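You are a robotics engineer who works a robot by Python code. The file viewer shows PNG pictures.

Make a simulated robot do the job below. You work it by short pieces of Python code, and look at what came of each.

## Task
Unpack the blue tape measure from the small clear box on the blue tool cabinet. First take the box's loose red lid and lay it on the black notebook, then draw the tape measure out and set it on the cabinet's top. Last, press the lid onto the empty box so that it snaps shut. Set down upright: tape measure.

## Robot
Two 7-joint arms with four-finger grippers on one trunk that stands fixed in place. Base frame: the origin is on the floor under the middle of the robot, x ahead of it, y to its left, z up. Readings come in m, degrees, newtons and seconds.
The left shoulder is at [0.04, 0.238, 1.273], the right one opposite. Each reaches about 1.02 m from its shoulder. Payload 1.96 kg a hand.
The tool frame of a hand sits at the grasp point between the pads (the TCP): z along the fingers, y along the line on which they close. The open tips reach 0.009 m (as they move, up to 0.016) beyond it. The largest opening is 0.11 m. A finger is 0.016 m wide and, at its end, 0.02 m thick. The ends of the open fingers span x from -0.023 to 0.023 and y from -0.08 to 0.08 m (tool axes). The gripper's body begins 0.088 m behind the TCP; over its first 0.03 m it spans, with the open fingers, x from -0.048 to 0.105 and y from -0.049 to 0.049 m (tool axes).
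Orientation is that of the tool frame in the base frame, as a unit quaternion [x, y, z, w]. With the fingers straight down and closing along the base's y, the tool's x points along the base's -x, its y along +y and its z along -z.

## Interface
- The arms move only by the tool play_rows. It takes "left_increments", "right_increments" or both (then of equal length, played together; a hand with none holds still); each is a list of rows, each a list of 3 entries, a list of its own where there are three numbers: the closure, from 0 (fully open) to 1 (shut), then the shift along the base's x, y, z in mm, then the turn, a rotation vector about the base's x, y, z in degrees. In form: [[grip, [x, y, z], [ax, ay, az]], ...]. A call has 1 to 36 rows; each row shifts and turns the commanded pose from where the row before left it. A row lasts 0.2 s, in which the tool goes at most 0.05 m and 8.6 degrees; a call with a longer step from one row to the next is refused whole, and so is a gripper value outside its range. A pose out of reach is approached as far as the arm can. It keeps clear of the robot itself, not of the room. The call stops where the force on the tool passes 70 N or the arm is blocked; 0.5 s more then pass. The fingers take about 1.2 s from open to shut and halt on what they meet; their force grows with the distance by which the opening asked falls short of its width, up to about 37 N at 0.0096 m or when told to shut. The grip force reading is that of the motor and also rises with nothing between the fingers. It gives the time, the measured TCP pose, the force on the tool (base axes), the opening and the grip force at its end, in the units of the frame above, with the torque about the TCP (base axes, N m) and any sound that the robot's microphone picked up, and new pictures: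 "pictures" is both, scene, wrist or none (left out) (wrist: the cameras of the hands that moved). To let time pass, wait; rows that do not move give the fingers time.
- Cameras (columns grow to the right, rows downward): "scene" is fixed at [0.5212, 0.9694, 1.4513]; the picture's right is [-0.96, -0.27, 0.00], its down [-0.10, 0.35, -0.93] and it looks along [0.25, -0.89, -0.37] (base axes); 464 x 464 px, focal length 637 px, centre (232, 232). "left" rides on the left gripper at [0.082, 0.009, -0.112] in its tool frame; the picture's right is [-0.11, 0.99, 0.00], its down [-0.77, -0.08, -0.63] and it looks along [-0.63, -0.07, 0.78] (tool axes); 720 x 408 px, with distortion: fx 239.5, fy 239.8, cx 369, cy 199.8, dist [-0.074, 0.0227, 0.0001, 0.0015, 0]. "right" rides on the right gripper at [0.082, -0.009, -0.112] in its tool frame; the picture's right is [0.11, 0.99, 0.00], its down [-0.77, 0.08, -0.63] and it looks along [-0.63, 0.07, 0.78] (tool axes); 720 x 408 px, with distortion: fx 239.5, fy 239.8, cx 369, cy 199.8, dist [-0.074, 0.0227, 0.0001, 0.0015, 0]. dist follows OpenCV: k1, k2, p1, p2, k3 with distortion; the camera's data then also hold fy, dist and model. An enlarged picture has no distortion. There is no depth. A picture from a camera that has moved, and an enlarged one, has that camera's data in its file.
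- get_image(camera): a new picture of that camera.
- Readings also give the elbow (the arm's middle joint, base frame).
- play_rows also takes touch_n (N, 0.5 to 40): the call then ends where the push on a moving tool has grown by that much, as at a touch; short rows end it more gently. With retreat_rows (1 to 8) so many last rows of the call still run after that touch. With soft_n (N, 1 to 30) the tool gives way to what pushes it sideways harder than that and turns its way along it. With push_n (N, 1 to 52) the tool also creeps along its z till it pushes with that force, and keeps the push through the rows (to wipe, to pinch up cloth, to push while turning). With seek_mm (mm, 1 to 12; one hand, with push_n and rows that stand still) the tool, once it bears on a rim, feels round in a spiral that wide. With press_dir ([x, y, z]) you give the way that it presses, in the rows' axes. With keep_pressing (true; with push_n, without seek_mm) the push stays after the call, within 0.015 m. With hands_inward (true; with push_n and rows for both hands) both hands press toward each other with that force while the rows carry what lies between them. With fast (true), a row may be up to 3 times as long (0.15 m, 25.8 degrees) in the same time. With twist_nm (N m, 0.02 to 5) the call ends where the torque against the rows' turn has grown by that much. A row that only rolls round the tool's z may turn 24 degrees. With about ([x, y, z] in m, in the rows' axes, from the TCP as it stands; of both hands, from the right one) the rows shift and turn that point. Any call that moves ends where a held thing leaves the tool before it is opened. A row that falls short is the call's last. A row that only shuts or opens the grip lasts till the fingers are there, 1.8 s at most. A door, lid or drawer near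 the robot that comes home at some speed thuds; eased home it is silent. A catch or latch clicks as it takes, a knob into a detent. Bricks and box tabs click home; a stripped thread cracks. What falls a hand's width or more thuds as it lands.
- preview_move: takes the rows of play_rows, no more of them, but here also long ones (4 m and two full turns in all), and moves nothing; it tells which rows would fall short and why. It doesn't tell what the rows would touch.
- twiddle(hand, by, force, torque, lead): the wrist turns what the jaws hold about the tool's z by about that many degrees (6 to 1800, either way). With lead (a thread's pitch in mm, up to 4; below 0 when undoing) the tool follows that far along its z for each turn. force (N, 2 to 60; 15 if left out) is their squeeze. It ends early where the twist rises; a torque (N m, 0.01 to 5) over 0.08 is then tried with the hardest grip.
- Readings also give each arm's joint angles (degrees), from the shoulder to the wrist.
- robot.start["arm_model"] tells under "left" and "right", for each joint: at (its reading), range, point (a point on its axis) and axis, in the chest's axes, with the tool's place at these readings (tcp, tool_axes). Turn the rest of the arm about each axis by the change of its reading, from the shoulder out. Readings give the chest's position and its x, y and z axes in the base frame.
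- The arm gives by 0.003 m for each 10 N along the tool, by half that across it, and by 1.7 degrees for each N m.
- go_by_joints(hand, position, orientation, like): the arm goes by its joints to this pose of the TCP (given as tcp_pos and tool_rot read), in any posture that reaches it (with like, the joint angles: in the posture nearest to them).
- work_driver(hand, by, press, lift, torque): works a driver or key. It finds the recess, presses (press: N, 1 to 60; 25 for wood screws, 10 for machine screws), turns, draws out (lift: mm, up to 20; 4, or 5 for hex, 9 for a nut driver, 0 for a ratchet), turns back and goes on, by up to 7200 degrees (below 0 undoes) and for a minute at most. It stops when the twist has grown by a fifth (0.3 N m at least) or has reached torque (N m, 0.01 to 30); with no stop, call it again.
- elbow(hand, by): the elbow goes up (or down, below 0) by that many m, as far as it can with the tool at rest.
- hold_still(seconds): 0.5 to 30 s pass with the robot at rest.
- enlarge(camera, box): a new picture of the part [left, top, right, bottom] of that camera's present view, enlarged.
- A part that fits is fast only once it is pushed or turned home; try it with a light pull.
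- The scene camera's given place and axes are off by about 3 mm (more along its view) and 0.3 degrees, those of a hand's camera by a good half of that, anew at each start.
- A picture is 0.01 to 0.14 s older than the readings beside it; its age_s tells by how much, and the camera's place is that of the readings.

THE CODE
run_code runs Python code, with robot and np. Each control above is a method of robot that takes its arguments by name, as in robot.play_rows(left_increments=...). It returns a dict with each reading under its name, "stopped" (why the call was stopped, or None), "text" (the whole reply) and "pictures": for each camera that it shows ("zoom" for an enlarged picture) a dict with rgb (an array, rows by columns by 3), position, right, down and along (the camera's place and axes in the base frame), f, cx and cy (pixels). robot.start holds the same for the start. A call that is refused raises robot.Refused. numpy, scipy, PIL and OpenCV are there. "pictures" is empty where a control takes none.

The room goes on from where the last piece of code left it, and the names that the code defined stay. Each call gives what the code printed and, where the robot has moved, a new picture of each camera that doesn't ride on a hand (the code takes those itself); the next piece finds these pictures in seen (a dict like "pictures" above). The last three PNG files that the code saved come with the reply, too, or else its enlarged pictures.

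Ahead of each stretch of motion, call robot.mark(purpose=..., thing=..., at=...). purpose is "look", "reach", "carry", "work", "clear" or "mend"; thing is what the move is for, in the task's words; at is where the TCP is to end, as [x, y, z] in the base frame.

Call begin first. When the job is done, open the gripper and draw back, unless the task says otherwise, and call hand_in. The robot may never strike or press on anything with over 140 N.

Request:
begin()

```text
The code runs in /workdir/runs/start0.
time: 0.0
left_tcp_pos: [0.3924, 0.2106, 1.3035]
left_tool_rot: [-0.025, 1.0, 0.001, 0.0]
left_force: [0.3, 0.2, -0.5]
left_ft_torque: [0.01, -0.01, 0.01]
left_gripper_width: 0.1102
left_finger_force: 0.0
left_joint angles: [120.0, 46.4, -82.0, 123.4, -101.2, 127.8, -140.4]
left_elbow: [0.3253, 0.5333, 1.4404]
right_tcp_pos: [0.3514, -0.101, 1.2875]
right_tool_rot: [-0.025, 1.0, 0.0, -0.001]
right_force: [0.5, 0.2, 0.4]
right_ft_torque: [0.0, -0.02, 0.01]
right_gripper_width: 0.1098
right_finger_force: 0.0
right_joint angles: [108.8, 28.8, -66.8, 127.4, -103.8, 130.6, -124.1]
right_elbow: [0.4181, -0.4243, 1.4153]
chest position: [0.0001, -0.0009, 1.2742]
chest axes: [[1.0, 0.0, 0.0], [0.0, 1.0, 0.0], [0.0, 0.0, 1.0]]
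at 0 s; pictures: scene
```

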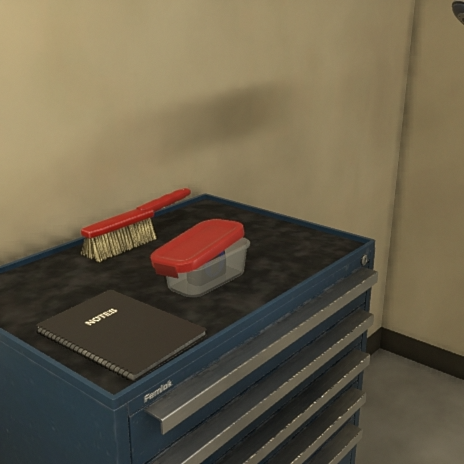

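```python
from PIL import Image
print(robot.start.keys())
print(robot.start['arm_model'])
def save(p,name,scale=1):
    im=Image.fromarray(np.asarray(p['rgb']).astype('uint8'))
    if scale!=1: im=im.resize((int(im.width*scale),int(im.height*scale)),Image.LANCZOS)
    im.save(name)
z=robot.enlarge(camera='scene',box=[135,195,270,330]); Z0=z['pictures']['zoom']; save(Z0,'z0.png')
print({k:v for k,v in Z0.items() if k!='rgb'},Z0['rgb'].shape)
L0=robot.get_image(camera='left')['pictures']['left']; save(L0,'l0.png',1.5)
R0=robot.get_image(camera='right')['pictures']['right']; save(R0,'r0.png',1.5)
print({k:v for k,v in L0.items() if k!='rgb'})
print({k:v for k,v in R0.items() if k!='rgb'})
S0=robot.start['pictures']['scene']
print({k:v for k,v in S0.items() if k!='rgb'})
```

```text
dict_keys(['stopped', 'text', 'time', 'left_tcp_pos', 'left_tool_rot', 'left_force', 'left_ft_torque', 'left_gripper_width', 'left_finger_force', 'left_joint angles', 'left_elbow', 'right_tcp_pos', 'right_tool_rot', 'right_force', 'right_ft_torque', 'right_gripper_width', 'right_finger_force', 'right_joint angles', 'right_elbow', 'chest position', 'chest axes', 'pictures', 'arm_model'])
{'left': {'at': [120.02, 46.36, -81.98, 123.45, -101.21, 127.82, -140.37], 'range': [[-66.0, 170.0], [-23.0, 147.0], [-147.0, 147.0], [2.0, 144.0], [-164.0, 164.0], [-164.0, 164.0], [-172.0, 172.0]], 'point': [[0.04, 0.1611, 0.0], [0.04, 0.2383, 0.0], [0.1193, 0.3344, 0.0458], [0.3226, 0.5359, 0.1687], [0.3635, 0.4369, 0.21], [0.3938, 0.2106, 0.259], [0.3938, 0.2106, 0.204]], 'axis': [[0.0, -1.0, 0.0], [-0.5004, 0.0, 0.8658], [-0.5975, -0.7237, -0.3453], [0.5829, -0.0963, -0.8068], [-0.13, 0.9691, -0.2097], [0.5181, 0.6939, 0.5001], [0.0001, 0.0, 1.0]], 'slides': [False, False, False, False, False, False, False],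 'tcp': [0.3938, 0.2106, 0.0311], 'tool_axes': [[-0.9987, -0.0503, 0.0001], [-0.0503, 0.9987, 0.0], [-0.0001, 0.0, -1.0]]}, 'right': {'at': [108.84, 28.81, -66.83, 127.37, -103.77, 130.59, -124.06], 'range': [[-66.0, 170.0], [-23.0, 147.0], [-147.0, 147.0], [2.0, 144.0], [-164.0, 164.0], [-164.0, 164.0], [-172.0, 172.0]], 'point': [[0.04, -0.1611, 0.0], [0.04, -0.2383, 0.0], [0.1501, -0.3023, 0.0376], [0.4166, -0.4249, 0.1423], [0.4145, -0.3189, 0.1862], [0.3512, -0.101, 0.2418], [0.3512, -0.101, 0.1868]], 'axis': [[0.0, -1.0, 0.0], [0.323, 0.0, -0.9464], [0.8293, -0.4819, 0.283], [-0.4764, -0.3448, 0.8088], [-0.2711, 0.9327, 0.2379], [-0.7409, 0.4485, -0.5], [-0.0001, 0.0002, -1.0]], 'slides': [False, False, False, False, False, False, False], 'tcp': [0.3511, -0.101, 0.014], 'tool_axes': [[-0.9987, -0.0502, 0.0001], [-0.0502, 0.9987, 0.0002], [-0.0001, 0.0002, -1.0]]}}
{'position': array([0.5212, 0.9694, 1.4513]), 'right': array([-0.9619, -0.2734,  0.    ]), 'down': array([-0.1008,  0.3547, -0.9295]), 'along': array([ 0.2541, -0.8941, -0.3688]), 'f': 2190.8, 'cx': 333.4, 'cy': 127.2, 'age_s': 0.102} (464, 464, 3)
{'position': array([0.3109, 0.2152, 1.4152]), 'right': array([5.450e-02, 9.985e-01, 3.000e-04]), 'down': array([ 0.7758, -0.0424,  0.6295]), 'along': array([ 0.6286, -0.034 , -0.7771]), 'f': 239.5, 'cx': 369.0, 'cy': 199.8, 'fy': 239.8, 'dist': array([-0.074 ,  0.0227,  0.0001,  0.0015,  0.    ]), 'model': 'radial', 'age_s': 0.017}
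{'position': array([ 0.2684, -0.1145,  1.4004]), 'right': array([-0.1564,  0.9877, -0.0015]), 'down': array([0.7677, 0.1226, 0.6289]), 'along': array([ 0.6214,  0.0972, -0.7774]), 'f': 239.5, 'cx': 369.0, 'cy': 199.8, 'fy': 239.8, 'dist': array([-0.074 ,  0.0227,  0.0001,  0.0015,  0.    ]), 'model': 'radial', 'age_s': 0.019}
{'position': array([0.5212, 0.9694, 1.4513]), 'right': array([-0.9619, -0.2734,  0.    ]), 'down': array([-0.1008,  0.3547, -0.9295]), 'along': array([ 0.2541, -0.8941, -0.3688]), 'f': 637.4, 'cx': 232.0, 'cy': 232.0, 'age_s': 0.102}
at 0 s; pictures: z0.png, l0.png, r0.png
```

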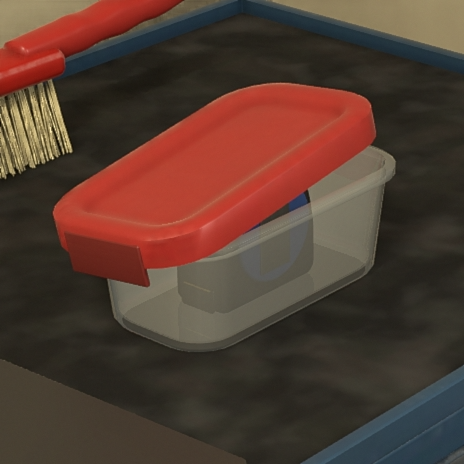

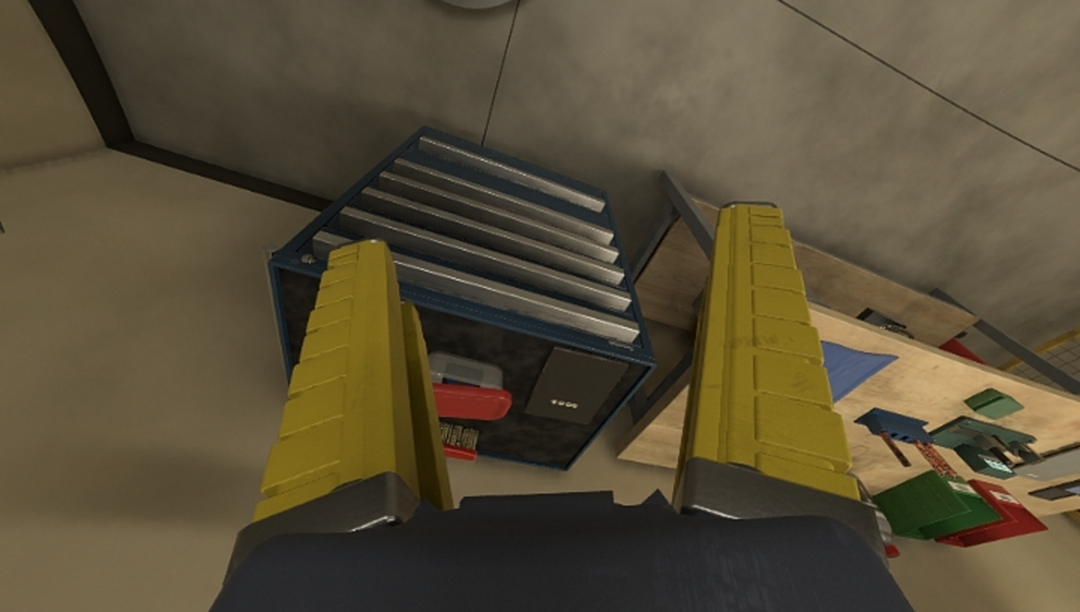

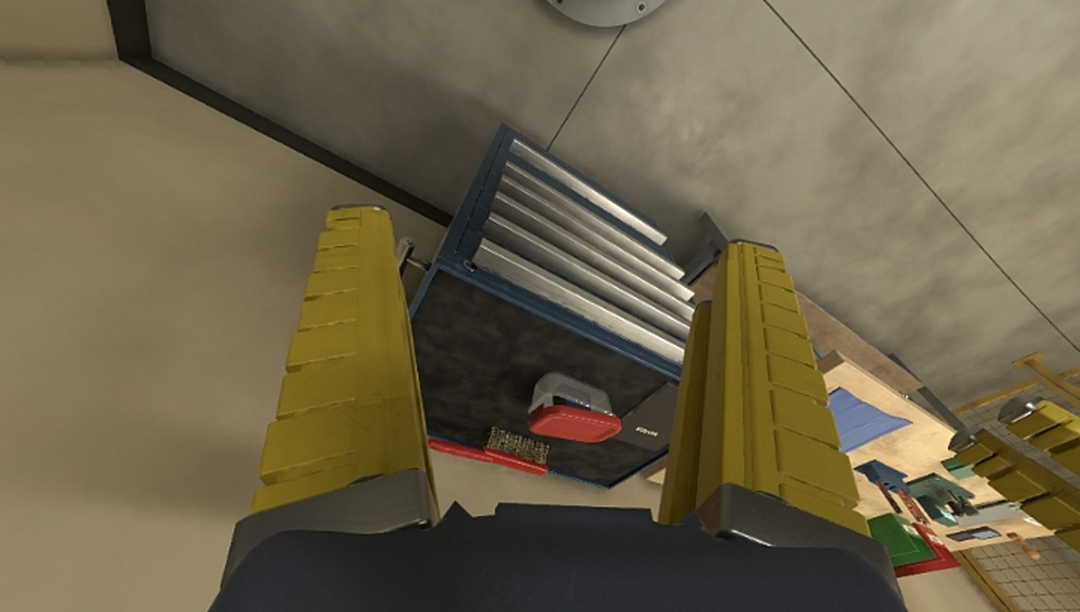

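```python
def zoom(cam,box,name=None,scale=2):
    p=robot.enlarge(camera=cam,box=box)['pictures']['zoom']
    if name: save(p,name,scale)
    return p
ZR=zoom('right',[340,230,430,310],'zr.png')
ZL=zoom('left',[270,215,360,295],'zl.png')
ZS=zoom('scene',[145,205,260,310],'zs.png')
for p in (ZR,ZL,ZS): print({k:v for k,v in p.items() if k!='rgb'},p['rgb'].shape)
```

```text
{'position': array([ 0.2684, -0.1145,  1.4004]), 'right': array([-0.1564,  0.9877, -0.0015]), 'down': array([0.7677, 0.1226, 0.6289]), 'along': array([ 0.6214,  0.0972, -0.7774]), 'f': 1202.6, 'cx': 278.3, 'cy': -152.0, 'age_s': 0.019} (411, 720, 3)
{'position': array([0.3109, 0.2152, 1.4152]), 'right': array([5.450e-02, 9.985e-01, 3.000e-04]), 'down': array([ 0.7758, -0.0424,  0.6295]), 'along': array([ 0.6286, -0.034 , -0.7771]), 'f': 1197.6, 'cx': 636.2, 'cy': -76.0, 'age_s': 0.017} (411, 720, 3)
{'position': array([0.5212, 0.9694, 1.4513]), 'right': array([-0.9619, -0.2734,  0.    ]), 'down': array([-0.1008,  0.3547, -0.9295]), 'along': array([ 0.2541, -0.8941, -0.3688]), 'f': 2571.8, 'cx': 351.0, 'cy': 129.1, 'age_s': 0.102} (464, 464, 3)
at 0 s; pictures: zr.png, zl.png, zs.png
```

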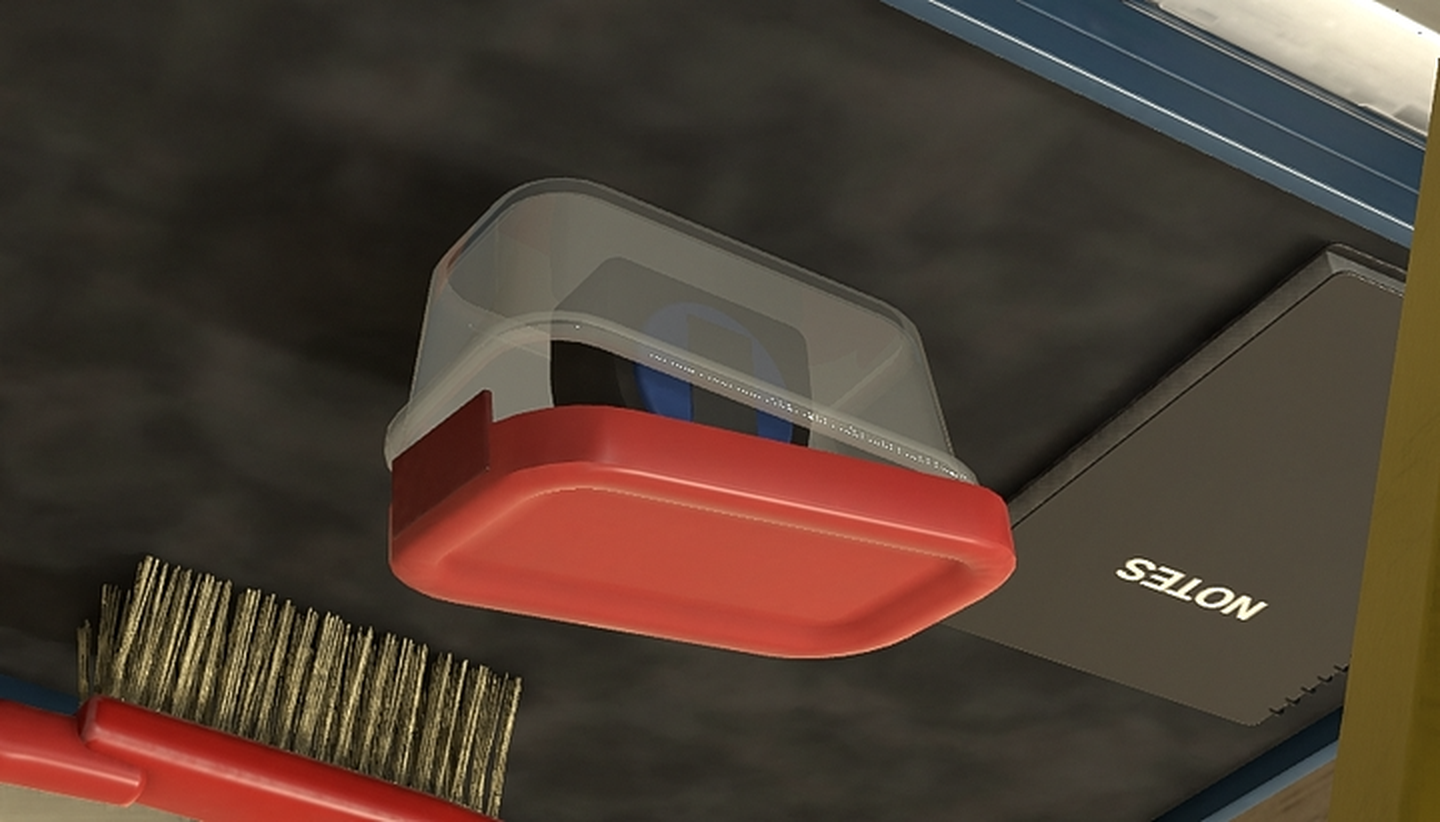

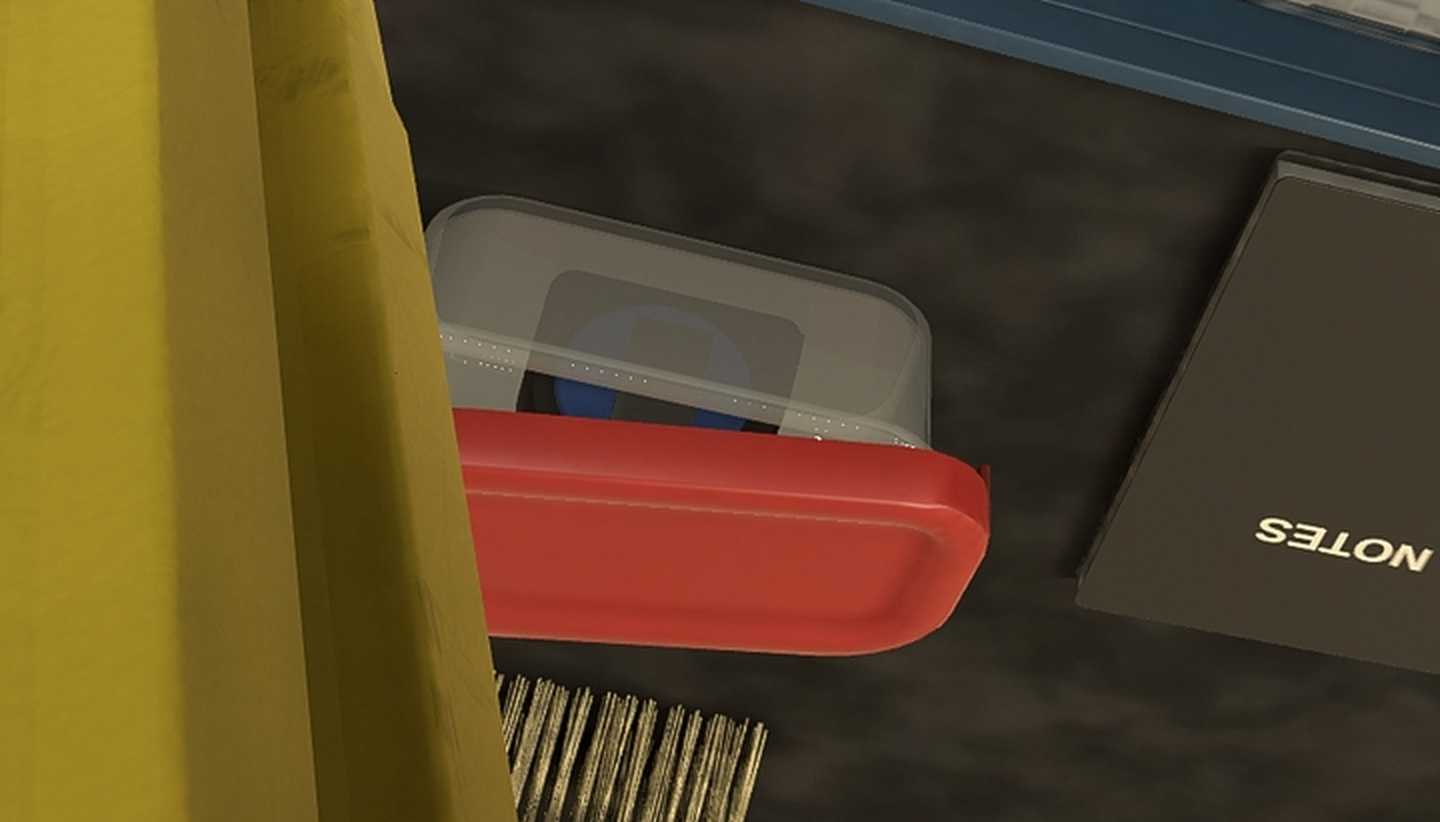

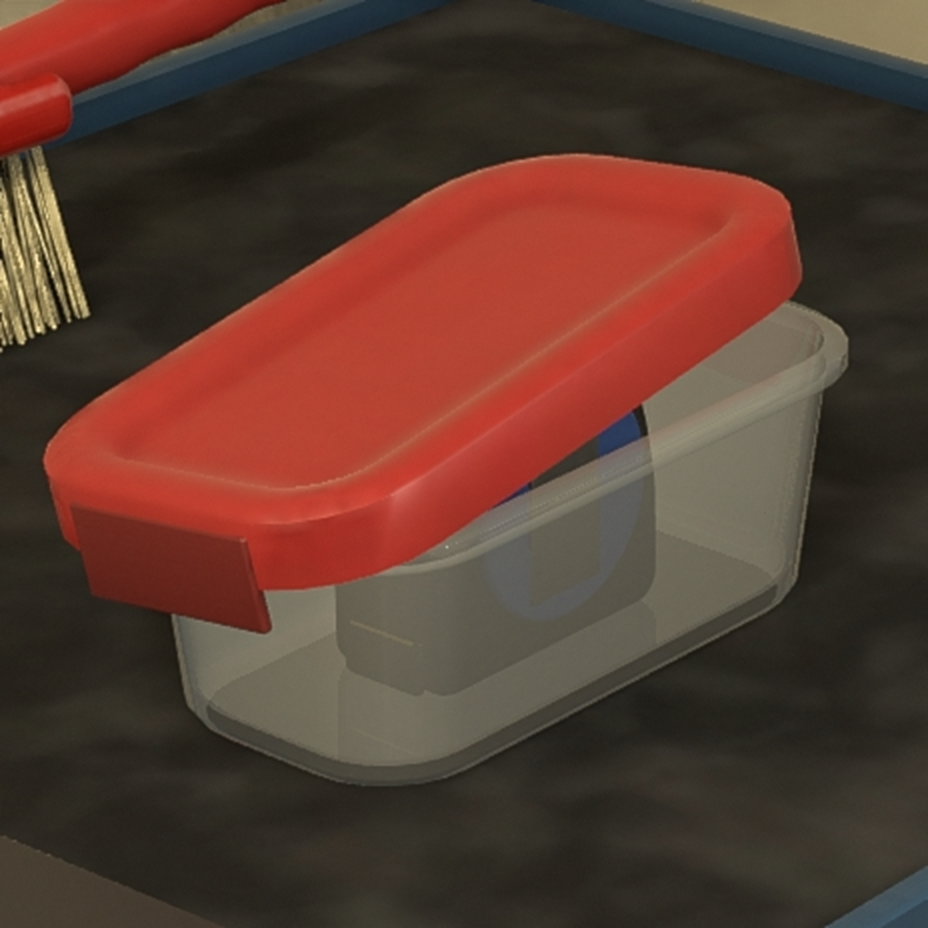

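```python
import cv2
from scipy.spatial.transform import Rotation as Rot
from scipy.optimize import least_squares
def ray(p,u,v):
    if 'dist' in p and p.get('dist') is not None:
        K=np.array([[p['f'],0,p['cx']],[0,p.get('fy',p['f']),p['cy']],[0,0,1]])
        x,y=cv2.undistortPoints(np.array([[[u,v]]],float),K,np.array(p['dist']))[0,0]
    else:
        x=(u-p['cx'])/p['f']; y=(v-p['cy'])/p.get('fy',p['f'])
    d=x*np.array(p['right'])+y*np.array(p['down'])+np.array(p['along'])
    return np.array(p['position']),d/np.linalg.norm(d)
def proj(p,X):
    X=np.atleast_2d(X)-np.array(p['position'])
    x=X@np.array(p['right']);y=X@np.array(p['down']);z=X@np.array(p['along'])
    x=x/z;y=y/z
    if 'dist' in p and p.get('dist') is not None:
        k1,k2,p1,p2,k3=p['dist'];r2=x*x+y*y;k=1+k1*r2+k2*r2**2+k3*r2**3
        x,y=x*k+2*p1*x*y+p2*(r2+2*x*x),y*k+p1*(r2+2*y*y)+2*p2*x*y
    return np.stack([x*p['f']+p['cx'],y*p.get('fy',p['f'])+p['cy']],1)
def tri(*obs):
    A=np.zeros((3,3));b=np.zeros(3);rs=[]
    for p,u,v in obs:
        o,d=ray(p,u,v);M=np.eye(3)-np.outer(d,d);A+=M;b+=M@o;rs.append((o,M))
    X=np.linalg.solve(A,b)
    return X.round(4),[round(float(np.linalg.norm(M@(X-o))),4) for o,M in rs]
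def onz(p,u,v,z):
    o,d=ray(p,u,v);return (o+d*(z-o[2])/d[2]).round(4)
ZLn=zoom('left',[335,220,445,320],'zln.png')
ZSn=zoom('scene',[25,240,215,430],'zsn.png')
ZSa=zoom('scene',[0,130,400,464],'zsa.png')
```

```text
at 0 s; pictures: zln.png, zsn.png, zsa.png
```

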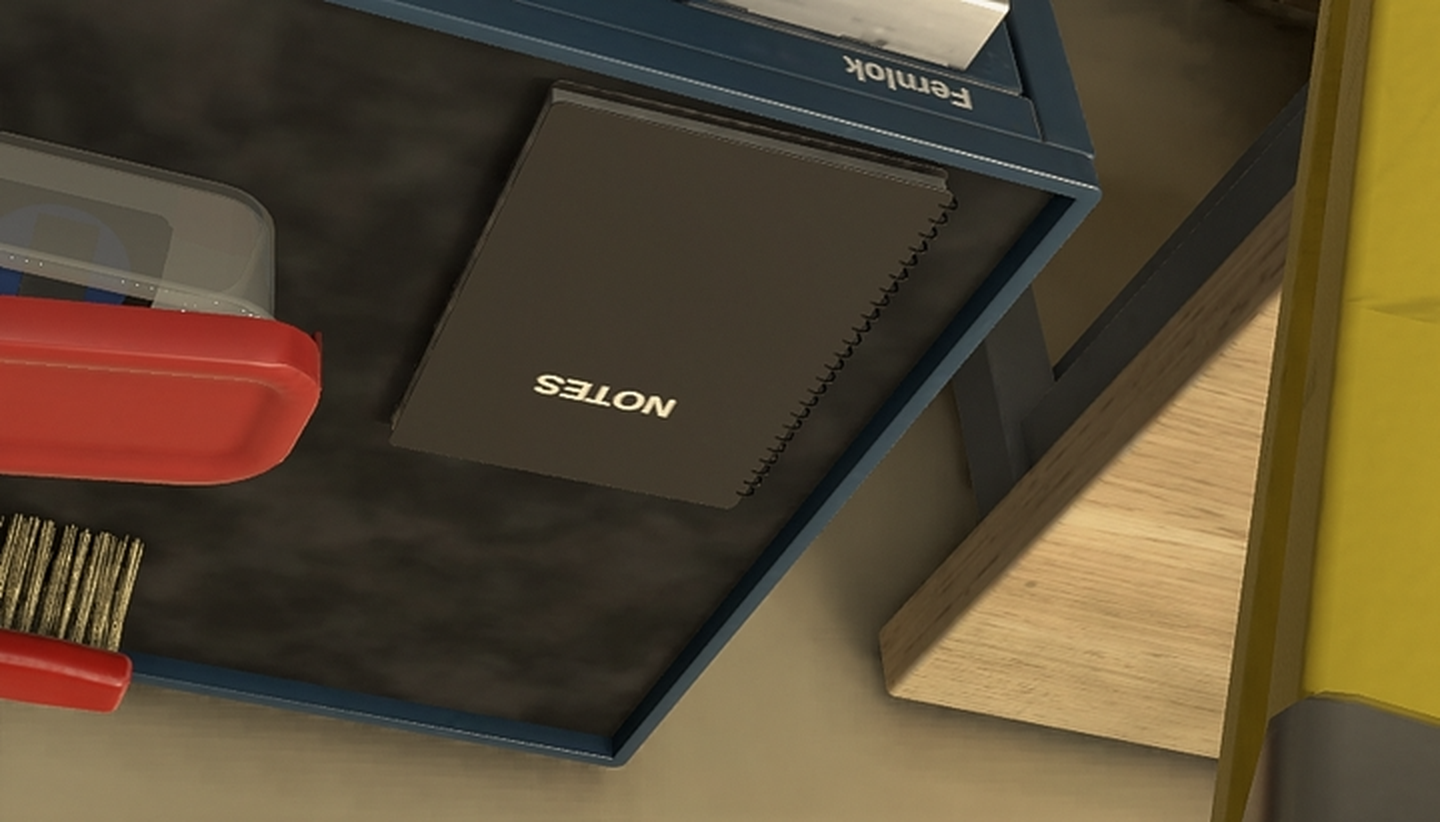

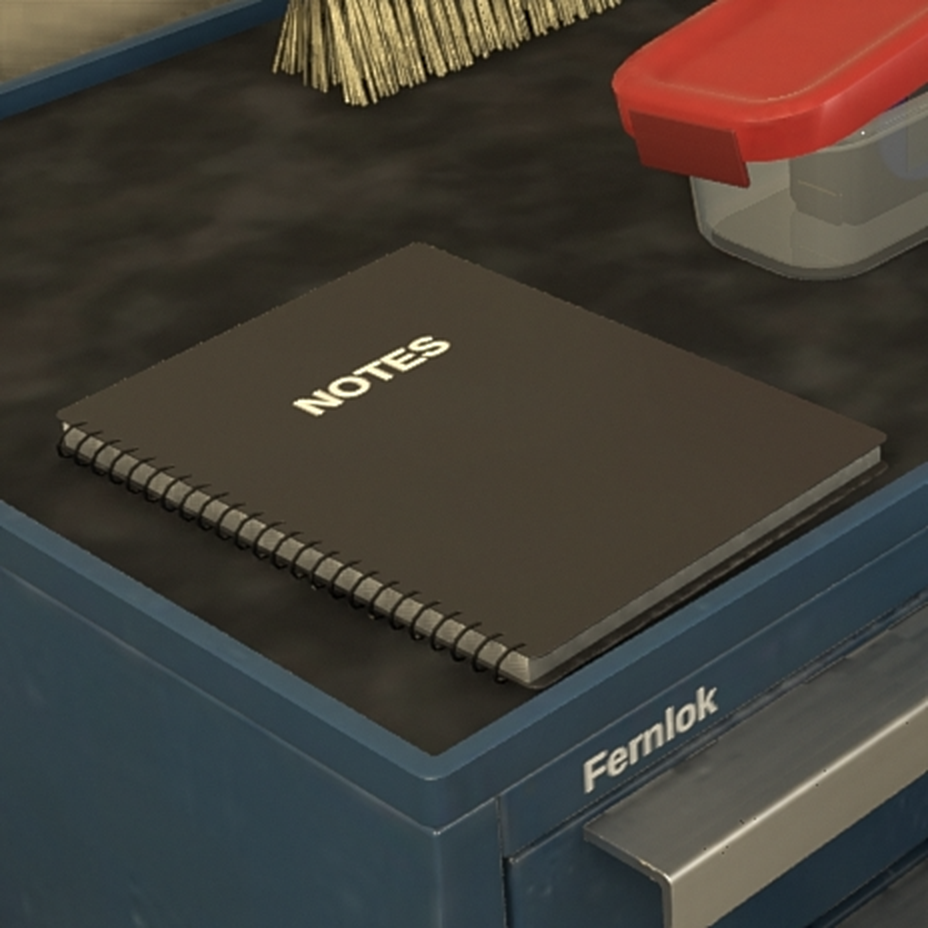

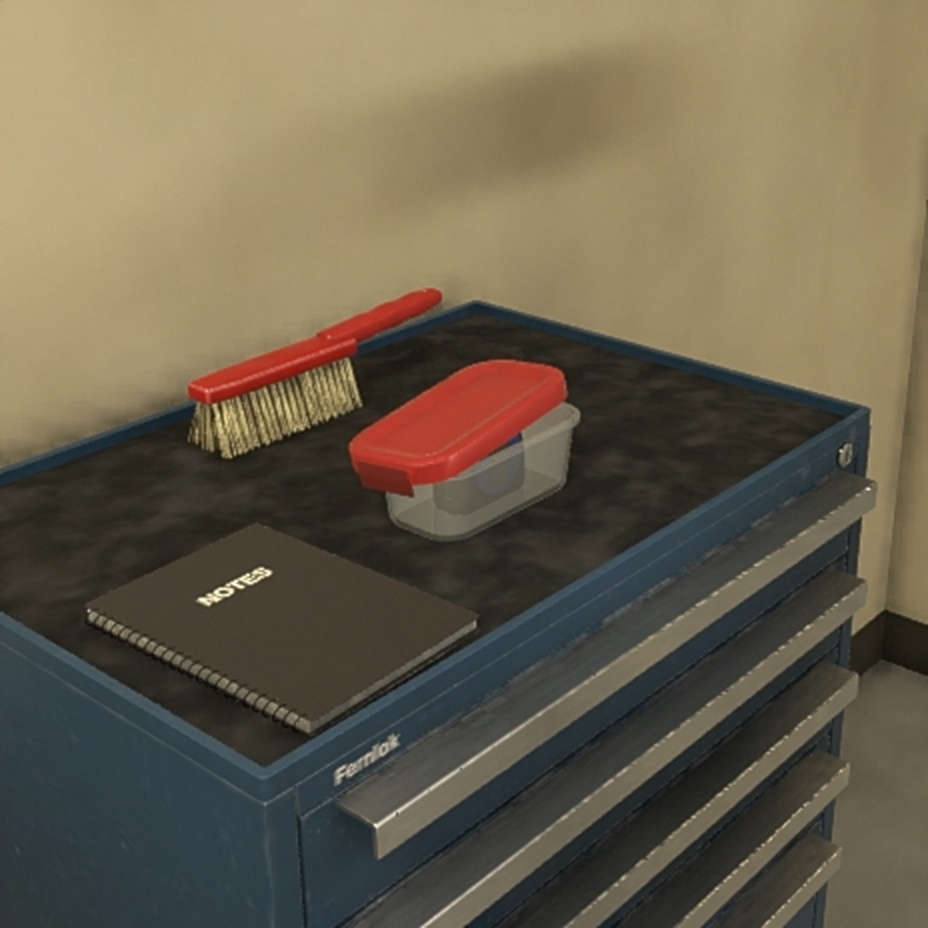

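```python
def T(*obs): return tri(*[(p,u/2,v/2) for p,u,v in obs])
print('nb far right',T((ZLn,388,443),(ZSn,416,240),(ZL,1075,603)))
print('nb far left',T((ZLn,735,509),(ZSn,53,414),(ZR,1254,728)))
print('nb near right',T((ZLn,553,99),(ZSn,890,438),(ZR,1337,269)))
print('nb near left',T((ZLn,956,191),(ZSn,535,659)))
print('N',T((ZLn,669,418),(ZSn,293,404),(ZR,1249,622)))
print('cab corner',T((ZLn,1101,191),(ZSn,428,781)))
print('lid tab +y end near bottom',T((ZL,988,465),(ZS,270,632)))
print('tape corner',T((ZL,803,322),(ZR,805,330)))
print('tape corner',T((ZL,556,266),(ZR,603,252)))
for n,(u,v) in dict(c1=(868,410),c2=(476,300),c3=(262,780)).items(): print(n,onz(ZSa,u/2,v/2,0.96))
```

```text
nb far right (array([0.9728, 0.116 , 0.9746]), [0.0004, 0.0005, 0.0005])
nb far left (array([1.0279, 0.2524, 0.9743]), [0.0012, 0.0005, 0.0009])
nb near right (array([0.7813, 0.1908, 0.9719]), [0.0007, 0.0011, 0.0011])
nb near left (array([0.8347, 0.3292, 0.973 ]), [0.0001, 0.0001])
N (array([0.9609, 0.2267, 0.9747]), [0.0007, 0.0005, 0.0006])
cab corner (array([0.8413, 0.3809, 0.9696]), [0.0001, 0.0001])
lid tab +y end near bottom (array([0.8557, 0.1069, 1.0067]), [0.0007, 0.0007])
tape corner (array([0.8443, 0.0506, 0.9641]), [0.0001, 0.0001])
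tape corner (array([ 0.8167, -0.0148,  0.9644]), [0.0005, 0.0005])
c1 [ 0.5704 -0.2543  0.96  ]
c2 [ 0.9941 -0.4527  0.96  ]
c3 [0.847  0.3698 0.96  ]
at 0 s; pictures: none, as the robot has not moved
```

```python
ZR2=zoom('right',[348,243,420,300],'zr2.png')
ZL2=zoom('left',[280,228,348,286],'zl2.png')
ZS2=zoom('scene',[148,205,254,311],'zs2.png',3)
for p in (ZR2,ZL2,ZS2): print(p['f'],p['cx'],p['cy'])
try:
    import shapely; print(shapely.__version__)
except Exception as e: print(e)
```

```text
1687.3 253.0 -304.7
1652.7 746.1 -195.0
2790.2 367.7 118.2
No module named 'shapely'
at 0 s; pictures: zr2.png, zl2.png, zs2.png
```

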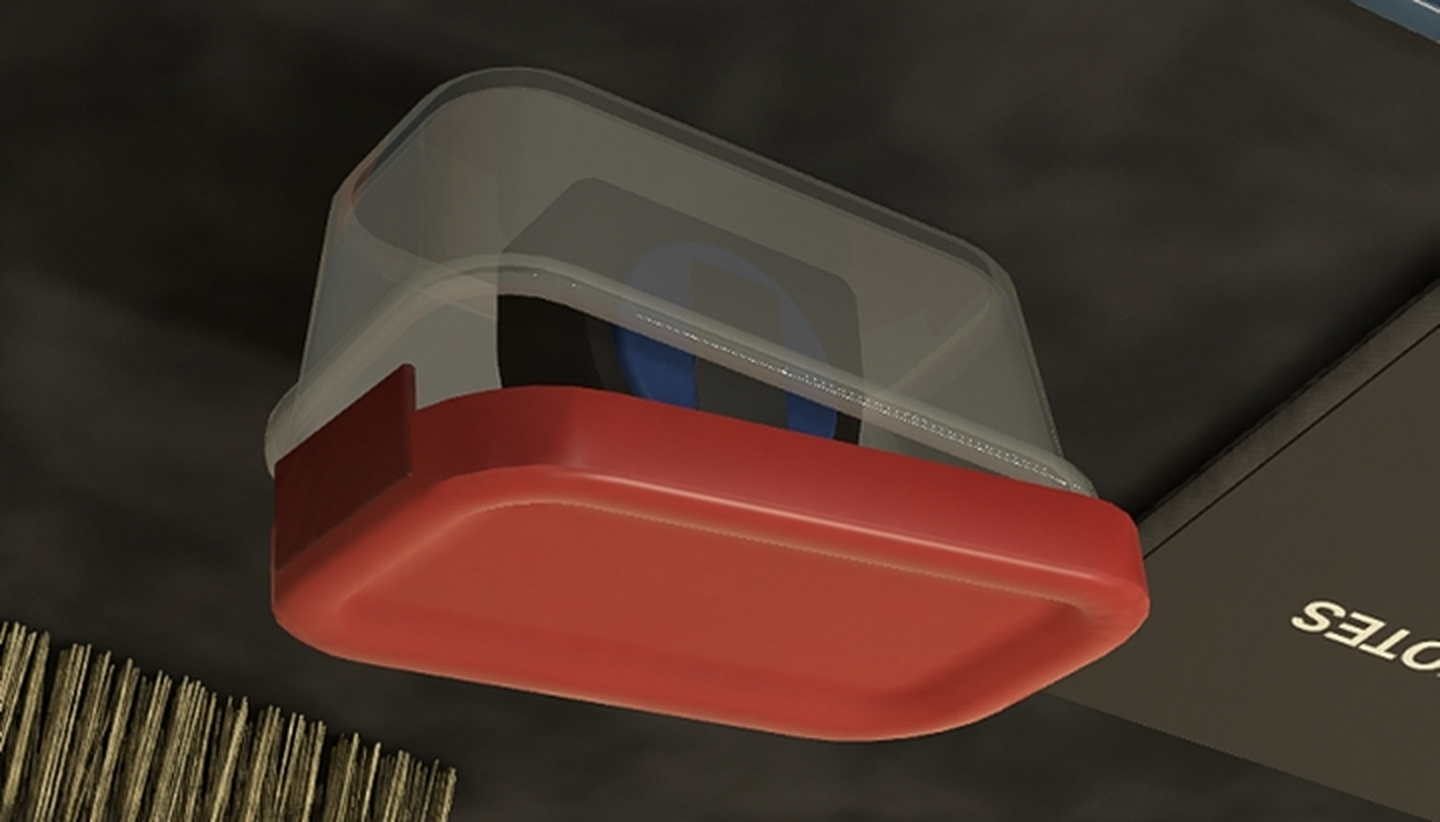

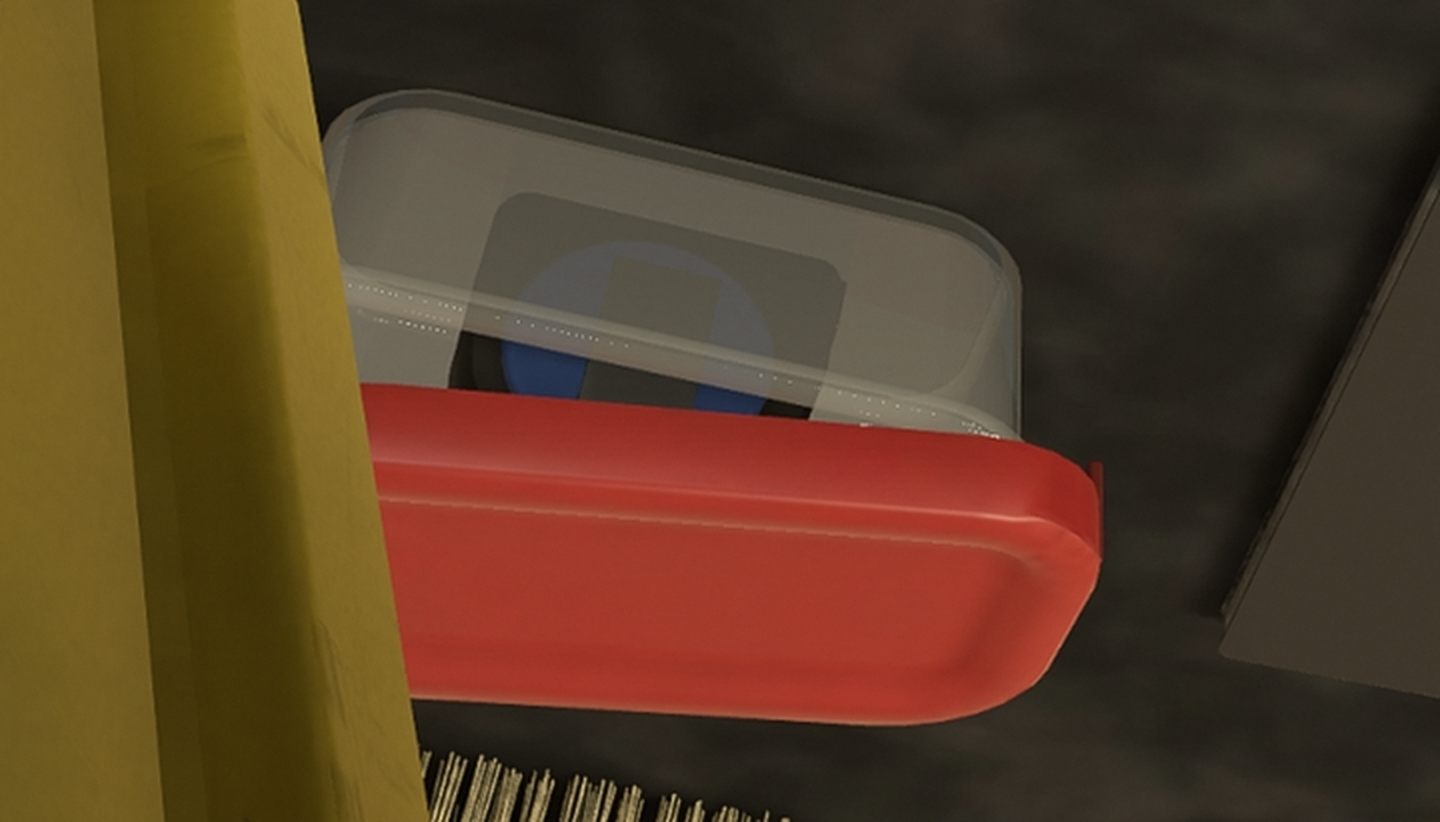

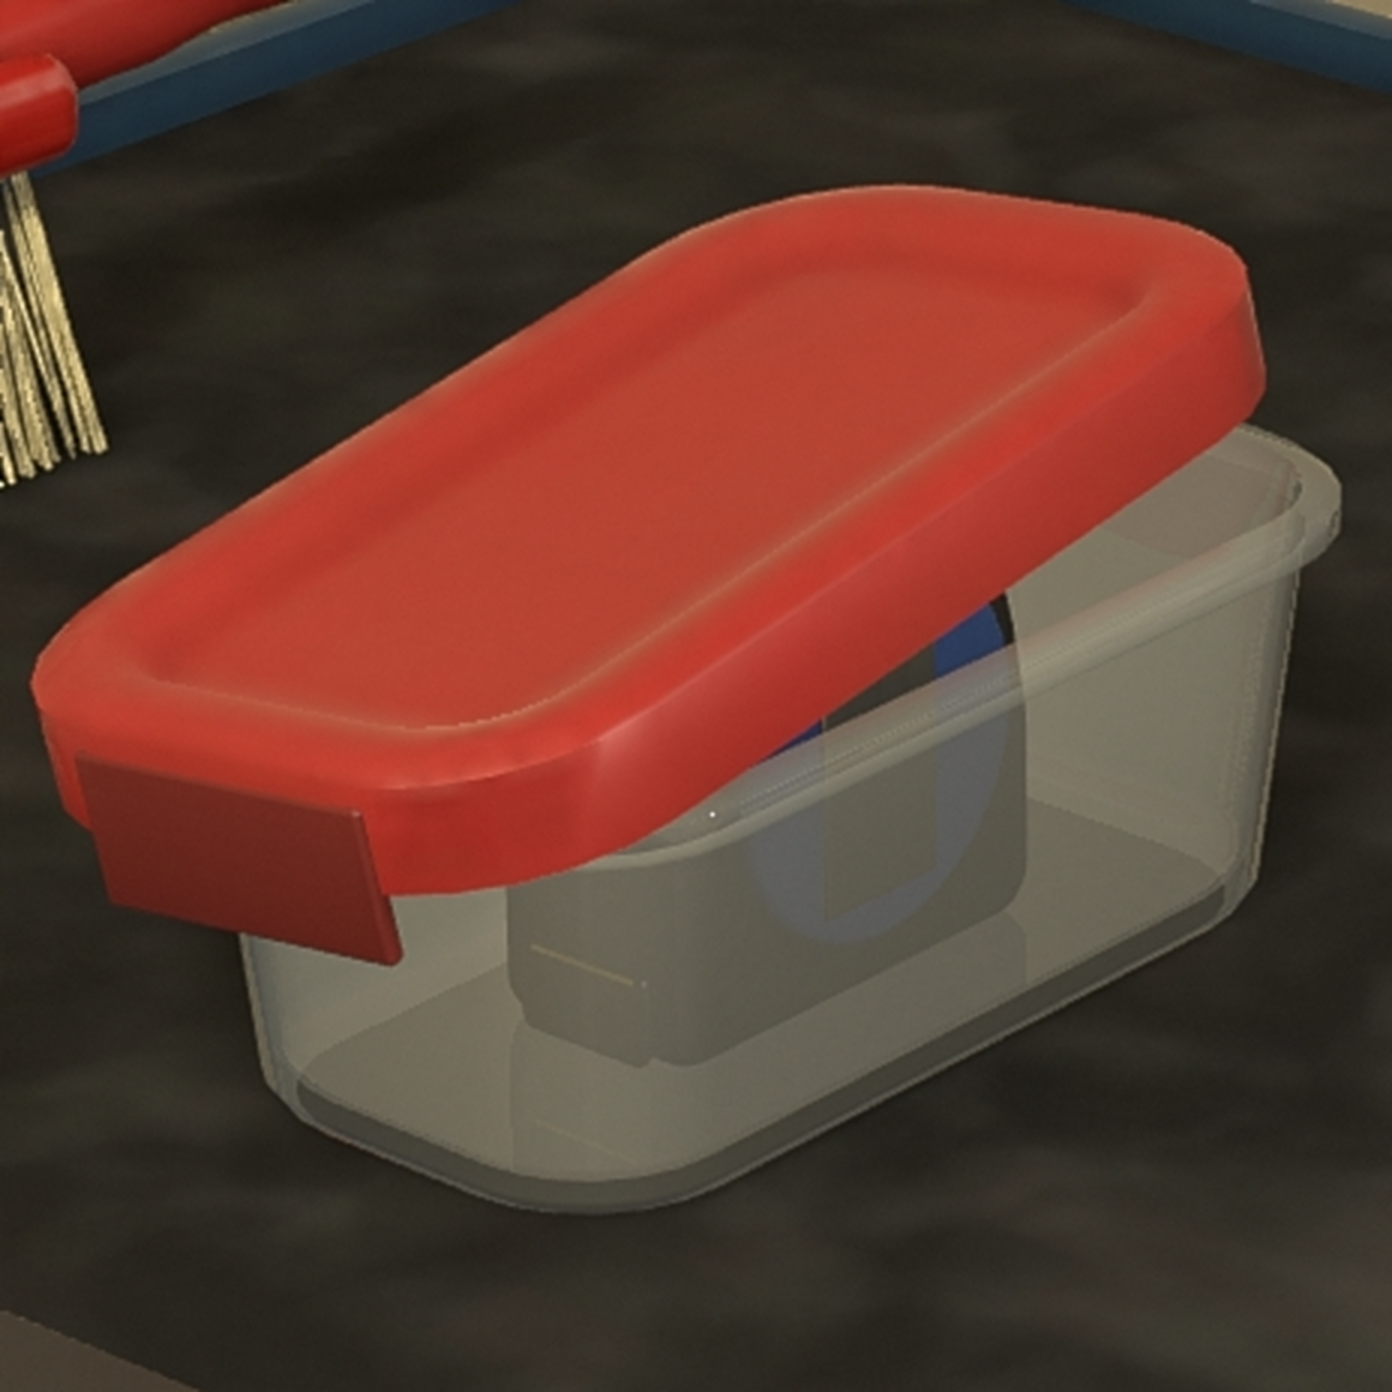

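```python
from scipy.spatial import ConvexHull
from PIL import ImageDraw
def rr(L,W,r,z,n=8):
    P=[]
    for k,(sx,sy) in enumerate([(1,1),(-1,1),(-1,-1),(1,-1)]):
        for a in np.linspace(0,np.pi/2,n)+k*np.pi/2:
            P.append([sx*(L/2-r)+r*np.cos(a),sy*(W/2-r)+r*np.sin(a),z])
    return np.array(P)
def hull(P): return P[ConvexHull(P).vertices]
def sdist(H,Q):
    A=H;B=np.roll(H,-1,0);E=B-A
    D=Q[:,None,:]-A[None]
    t=np.clip((D*E).sum(2)/np.maximum((E*E).sum(1),1e-12),0,1)
    d=np.linalg.norm(D-t[...,None]*E,axis=2).min(1)
    ins=((E[None,:,0]*D[...,1]-E[None,:,1]*D[...,0])>0).all(1)
    return np.where(ins,-d,d)
def redcont(p,seed=None,step=6):
    a=p['rgb'].astype(float)
    m=((a[...,0]>1.7*a[...,1])&(a[...,0]>40)).astype('uint8')
    m=cv2.morphologyEx(m,cv2.MORPH_CLOSE,np.ones((3,3)))
    cs,_=cv2.findContours(m,cv2.RETR_EXTERNAL,cv2.CHAIN_APPROX_NONE)
    c=max(cs,key=cv2.contourArea)[:,0,:].astype(float)+0.5
    return c[::step]
def lidparts(s):
    L,W,r,h,bi,bh,tw,td,tt=s
    body=np.vstack([rr(L,W,r,0),rr(L,W,r,h),rr(L-2*bi,W-2*bi,r-bi,h+bh)])
    tabs=[np.array([[sx*(L/2+a),b*tw/2,c] for a in(-0.0005,tt) for b in(-1,1) for c in(-td,h-0.002)]) for sx in(1,-1)]
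    return [body]+tabs
def poseR(e): return Rot.from_euler('ZYX',e,degrees=True).as_matrix()
def lidres(x,s,views):
    R=poseR(x[3:6]);out=[]
    for p,c in views:
        d=np.min([sdist(hull(proj(p,P@R.T+x[:3])),c) for P in lidparts(s)],0)+0.5
        dep=(x[:3]-p['position'])@p['along']
        out.append(d*dep/p['f']*1000)
    return np.concatenate(out)
cL=redcont(ZL2); cL=cL[cL[:,0]>215]
views=[(ZR2,redcont(ZR2)),(ZL2,cL),(ZS2,redcont(ZS2))]
x0=np.r_[0.845,0.02,1.03,67,10,0, 0.16,0.09,0.02,0.014,0.004,0.003,0.045,0.008,0.002]
f=least_squares(lambda x:lidres(x[:6],x[6:],views),x0,x_scale=np.r_[[.001]*3,[1]*3,[.001]*9],loss='soft_l1')
print(f.x.round(4),np.std(f.fun)); LIDX=f.x[:6];LIDS=f.x[6:]
def overlay(p,polys,name,scale=2,pts=None):
    im=Image.fromarray(p['rgb'].astype('uint8'));im=im.resize((im.width*scale,im.height*scale),Image.LANCZOS);d=ImageDraw.Draw(im)
    for P in polys:
        q=proj(p,P)*scale; d.line([tuple(a) for a in np.vstack([q,q[:1]])],fill=(0,255,0),width=1)
    if pts is not None:
        for a in pts*scale: d.ellipse([a[0]-2,a[1]-2,a[0]+2,a[1]+2],outline=(0,255,255))
    im.save(name)
# box
bS=np.array([(241,945),(252,1010),(265,1080),(300,1124),(400,1168),(500,1205),(585,1216),(680,1202),(800,1143),(1000,1039),(1200,936),(1240,905),(1259,873),(1280,720),(1298,585)])/3
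bR=np.array([(298,378),(315,290),(334,195),(375,148),(430,92),(470,72),(520,66),(570,76),(700,129),(850,192),(975,245),(1011,276),(1035,355),(1060,440)])/2
bL=np.array([(325,135),(360,103),(425,88),(480,96),(700,149),(900,197),(970,218),(1005,243),(1022,275),(1023,350),(1023,420)])/2
rS=np.array([(1250,424),(1300,446),(1332,472),(1341,495),(1340,525),(1325,549),(1300,566)])/3
rR=np.array([(295,386),(275,407),(265,435),(266,458),(272,475),(1068,461),(1088,477),(1097,492)])/2
# lower edge of the rim flange as seen through the wall
rS2=np.array([(1100,660),(900,763),(720,850),(650,866)])/3
rR2=np.array([(400,288),(450,261),(510,254),(580,268),(800,355),(1000,435)])/2
rL2=np.array([(360,268),(600,322),(900,391),(980,413)])/2
def boxparts(b):
    cx,cy,z0,yaw,L0,W0,r0,H,tp,fl=b
    body=np.vstack([rr(L0-.006,W0-.006,r0-.003,0),rr(L0,W0,r0,.004),rr(L0+2*tp,W0+2*tp,r0+tp,H)])
    e=tp+fl
    rim=np.vstack([rr(L0+2*e,W0+2*e,r0+e,H),rr(L0+2*e,W0+2*e,r0+e,H-.004)])
    R=poseR([yaw,0,0]);c=np.array([cx,cy,z0])
    return body@R.T+c,rim@R.T+c
def boxres(b):
    body,rim=boxparts(b);o=[]
    for p,c,P in[(ZS2,bS,body),(ZR2,bR,body),(ZL2,bL,body),(ZS2,rS,rim),(ZR2,rR,rim),(ZS2,rS2,rim),(ZR2,rR2,rim),(ZL2,rL2,rim)]:
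        o.append(sdist(hull(proj(p,P)),c)*((P.mean(0)-p['position'])@p['along'])/p['f']*1000)
    return np.concatenate(o)
g=least_squares(boxres,[.845,.012,.96,67,.135,.07,.018,.055,.004,.004],x_scale=[.001]*3+[1]+[.001]*6)
print(g.x.round(4),np.std(g.fun));BOX=g.x
R=poseR(LIDX[3:]);L,W,r,h,bi,bh=LIDS[:6]
body,rim=boxparts(BOX)
polys=[P@R.T+LIDX[:3] for P in (rr(L,W,r,0),rr(L,W,r,h))]+[body[:32],body[32:64],rim[:32],rim[32:]]
overlay(ZS2,polys,'a.png');overlay(ZR2,polys,'b.png');overlay(ZL2,polys,'c.png')
```

```text
[8.50000e-01 1.97000e-02 1.02500e+00 6.84734e+01 7.83340e+00 6.45680e+00
 1.67800e-01 9.77000e-02 2.81000e-02 1.43000e-02 4.09000e-02 5.00000e-04
 4.92000e-02 1.00000e-02 2.20000e-03] 0.8608865606304377
[8.40000e-01 1.26000e-02 9.60900e-01 6.59687e+01 1.42400e-01 7.04000e-02
 1.81000e-02 6.08000e-02 7.50000e-03 3.20000e-03] 1.0733953839868327
at 0 s; pictures: a.png, b.png, c.png
```

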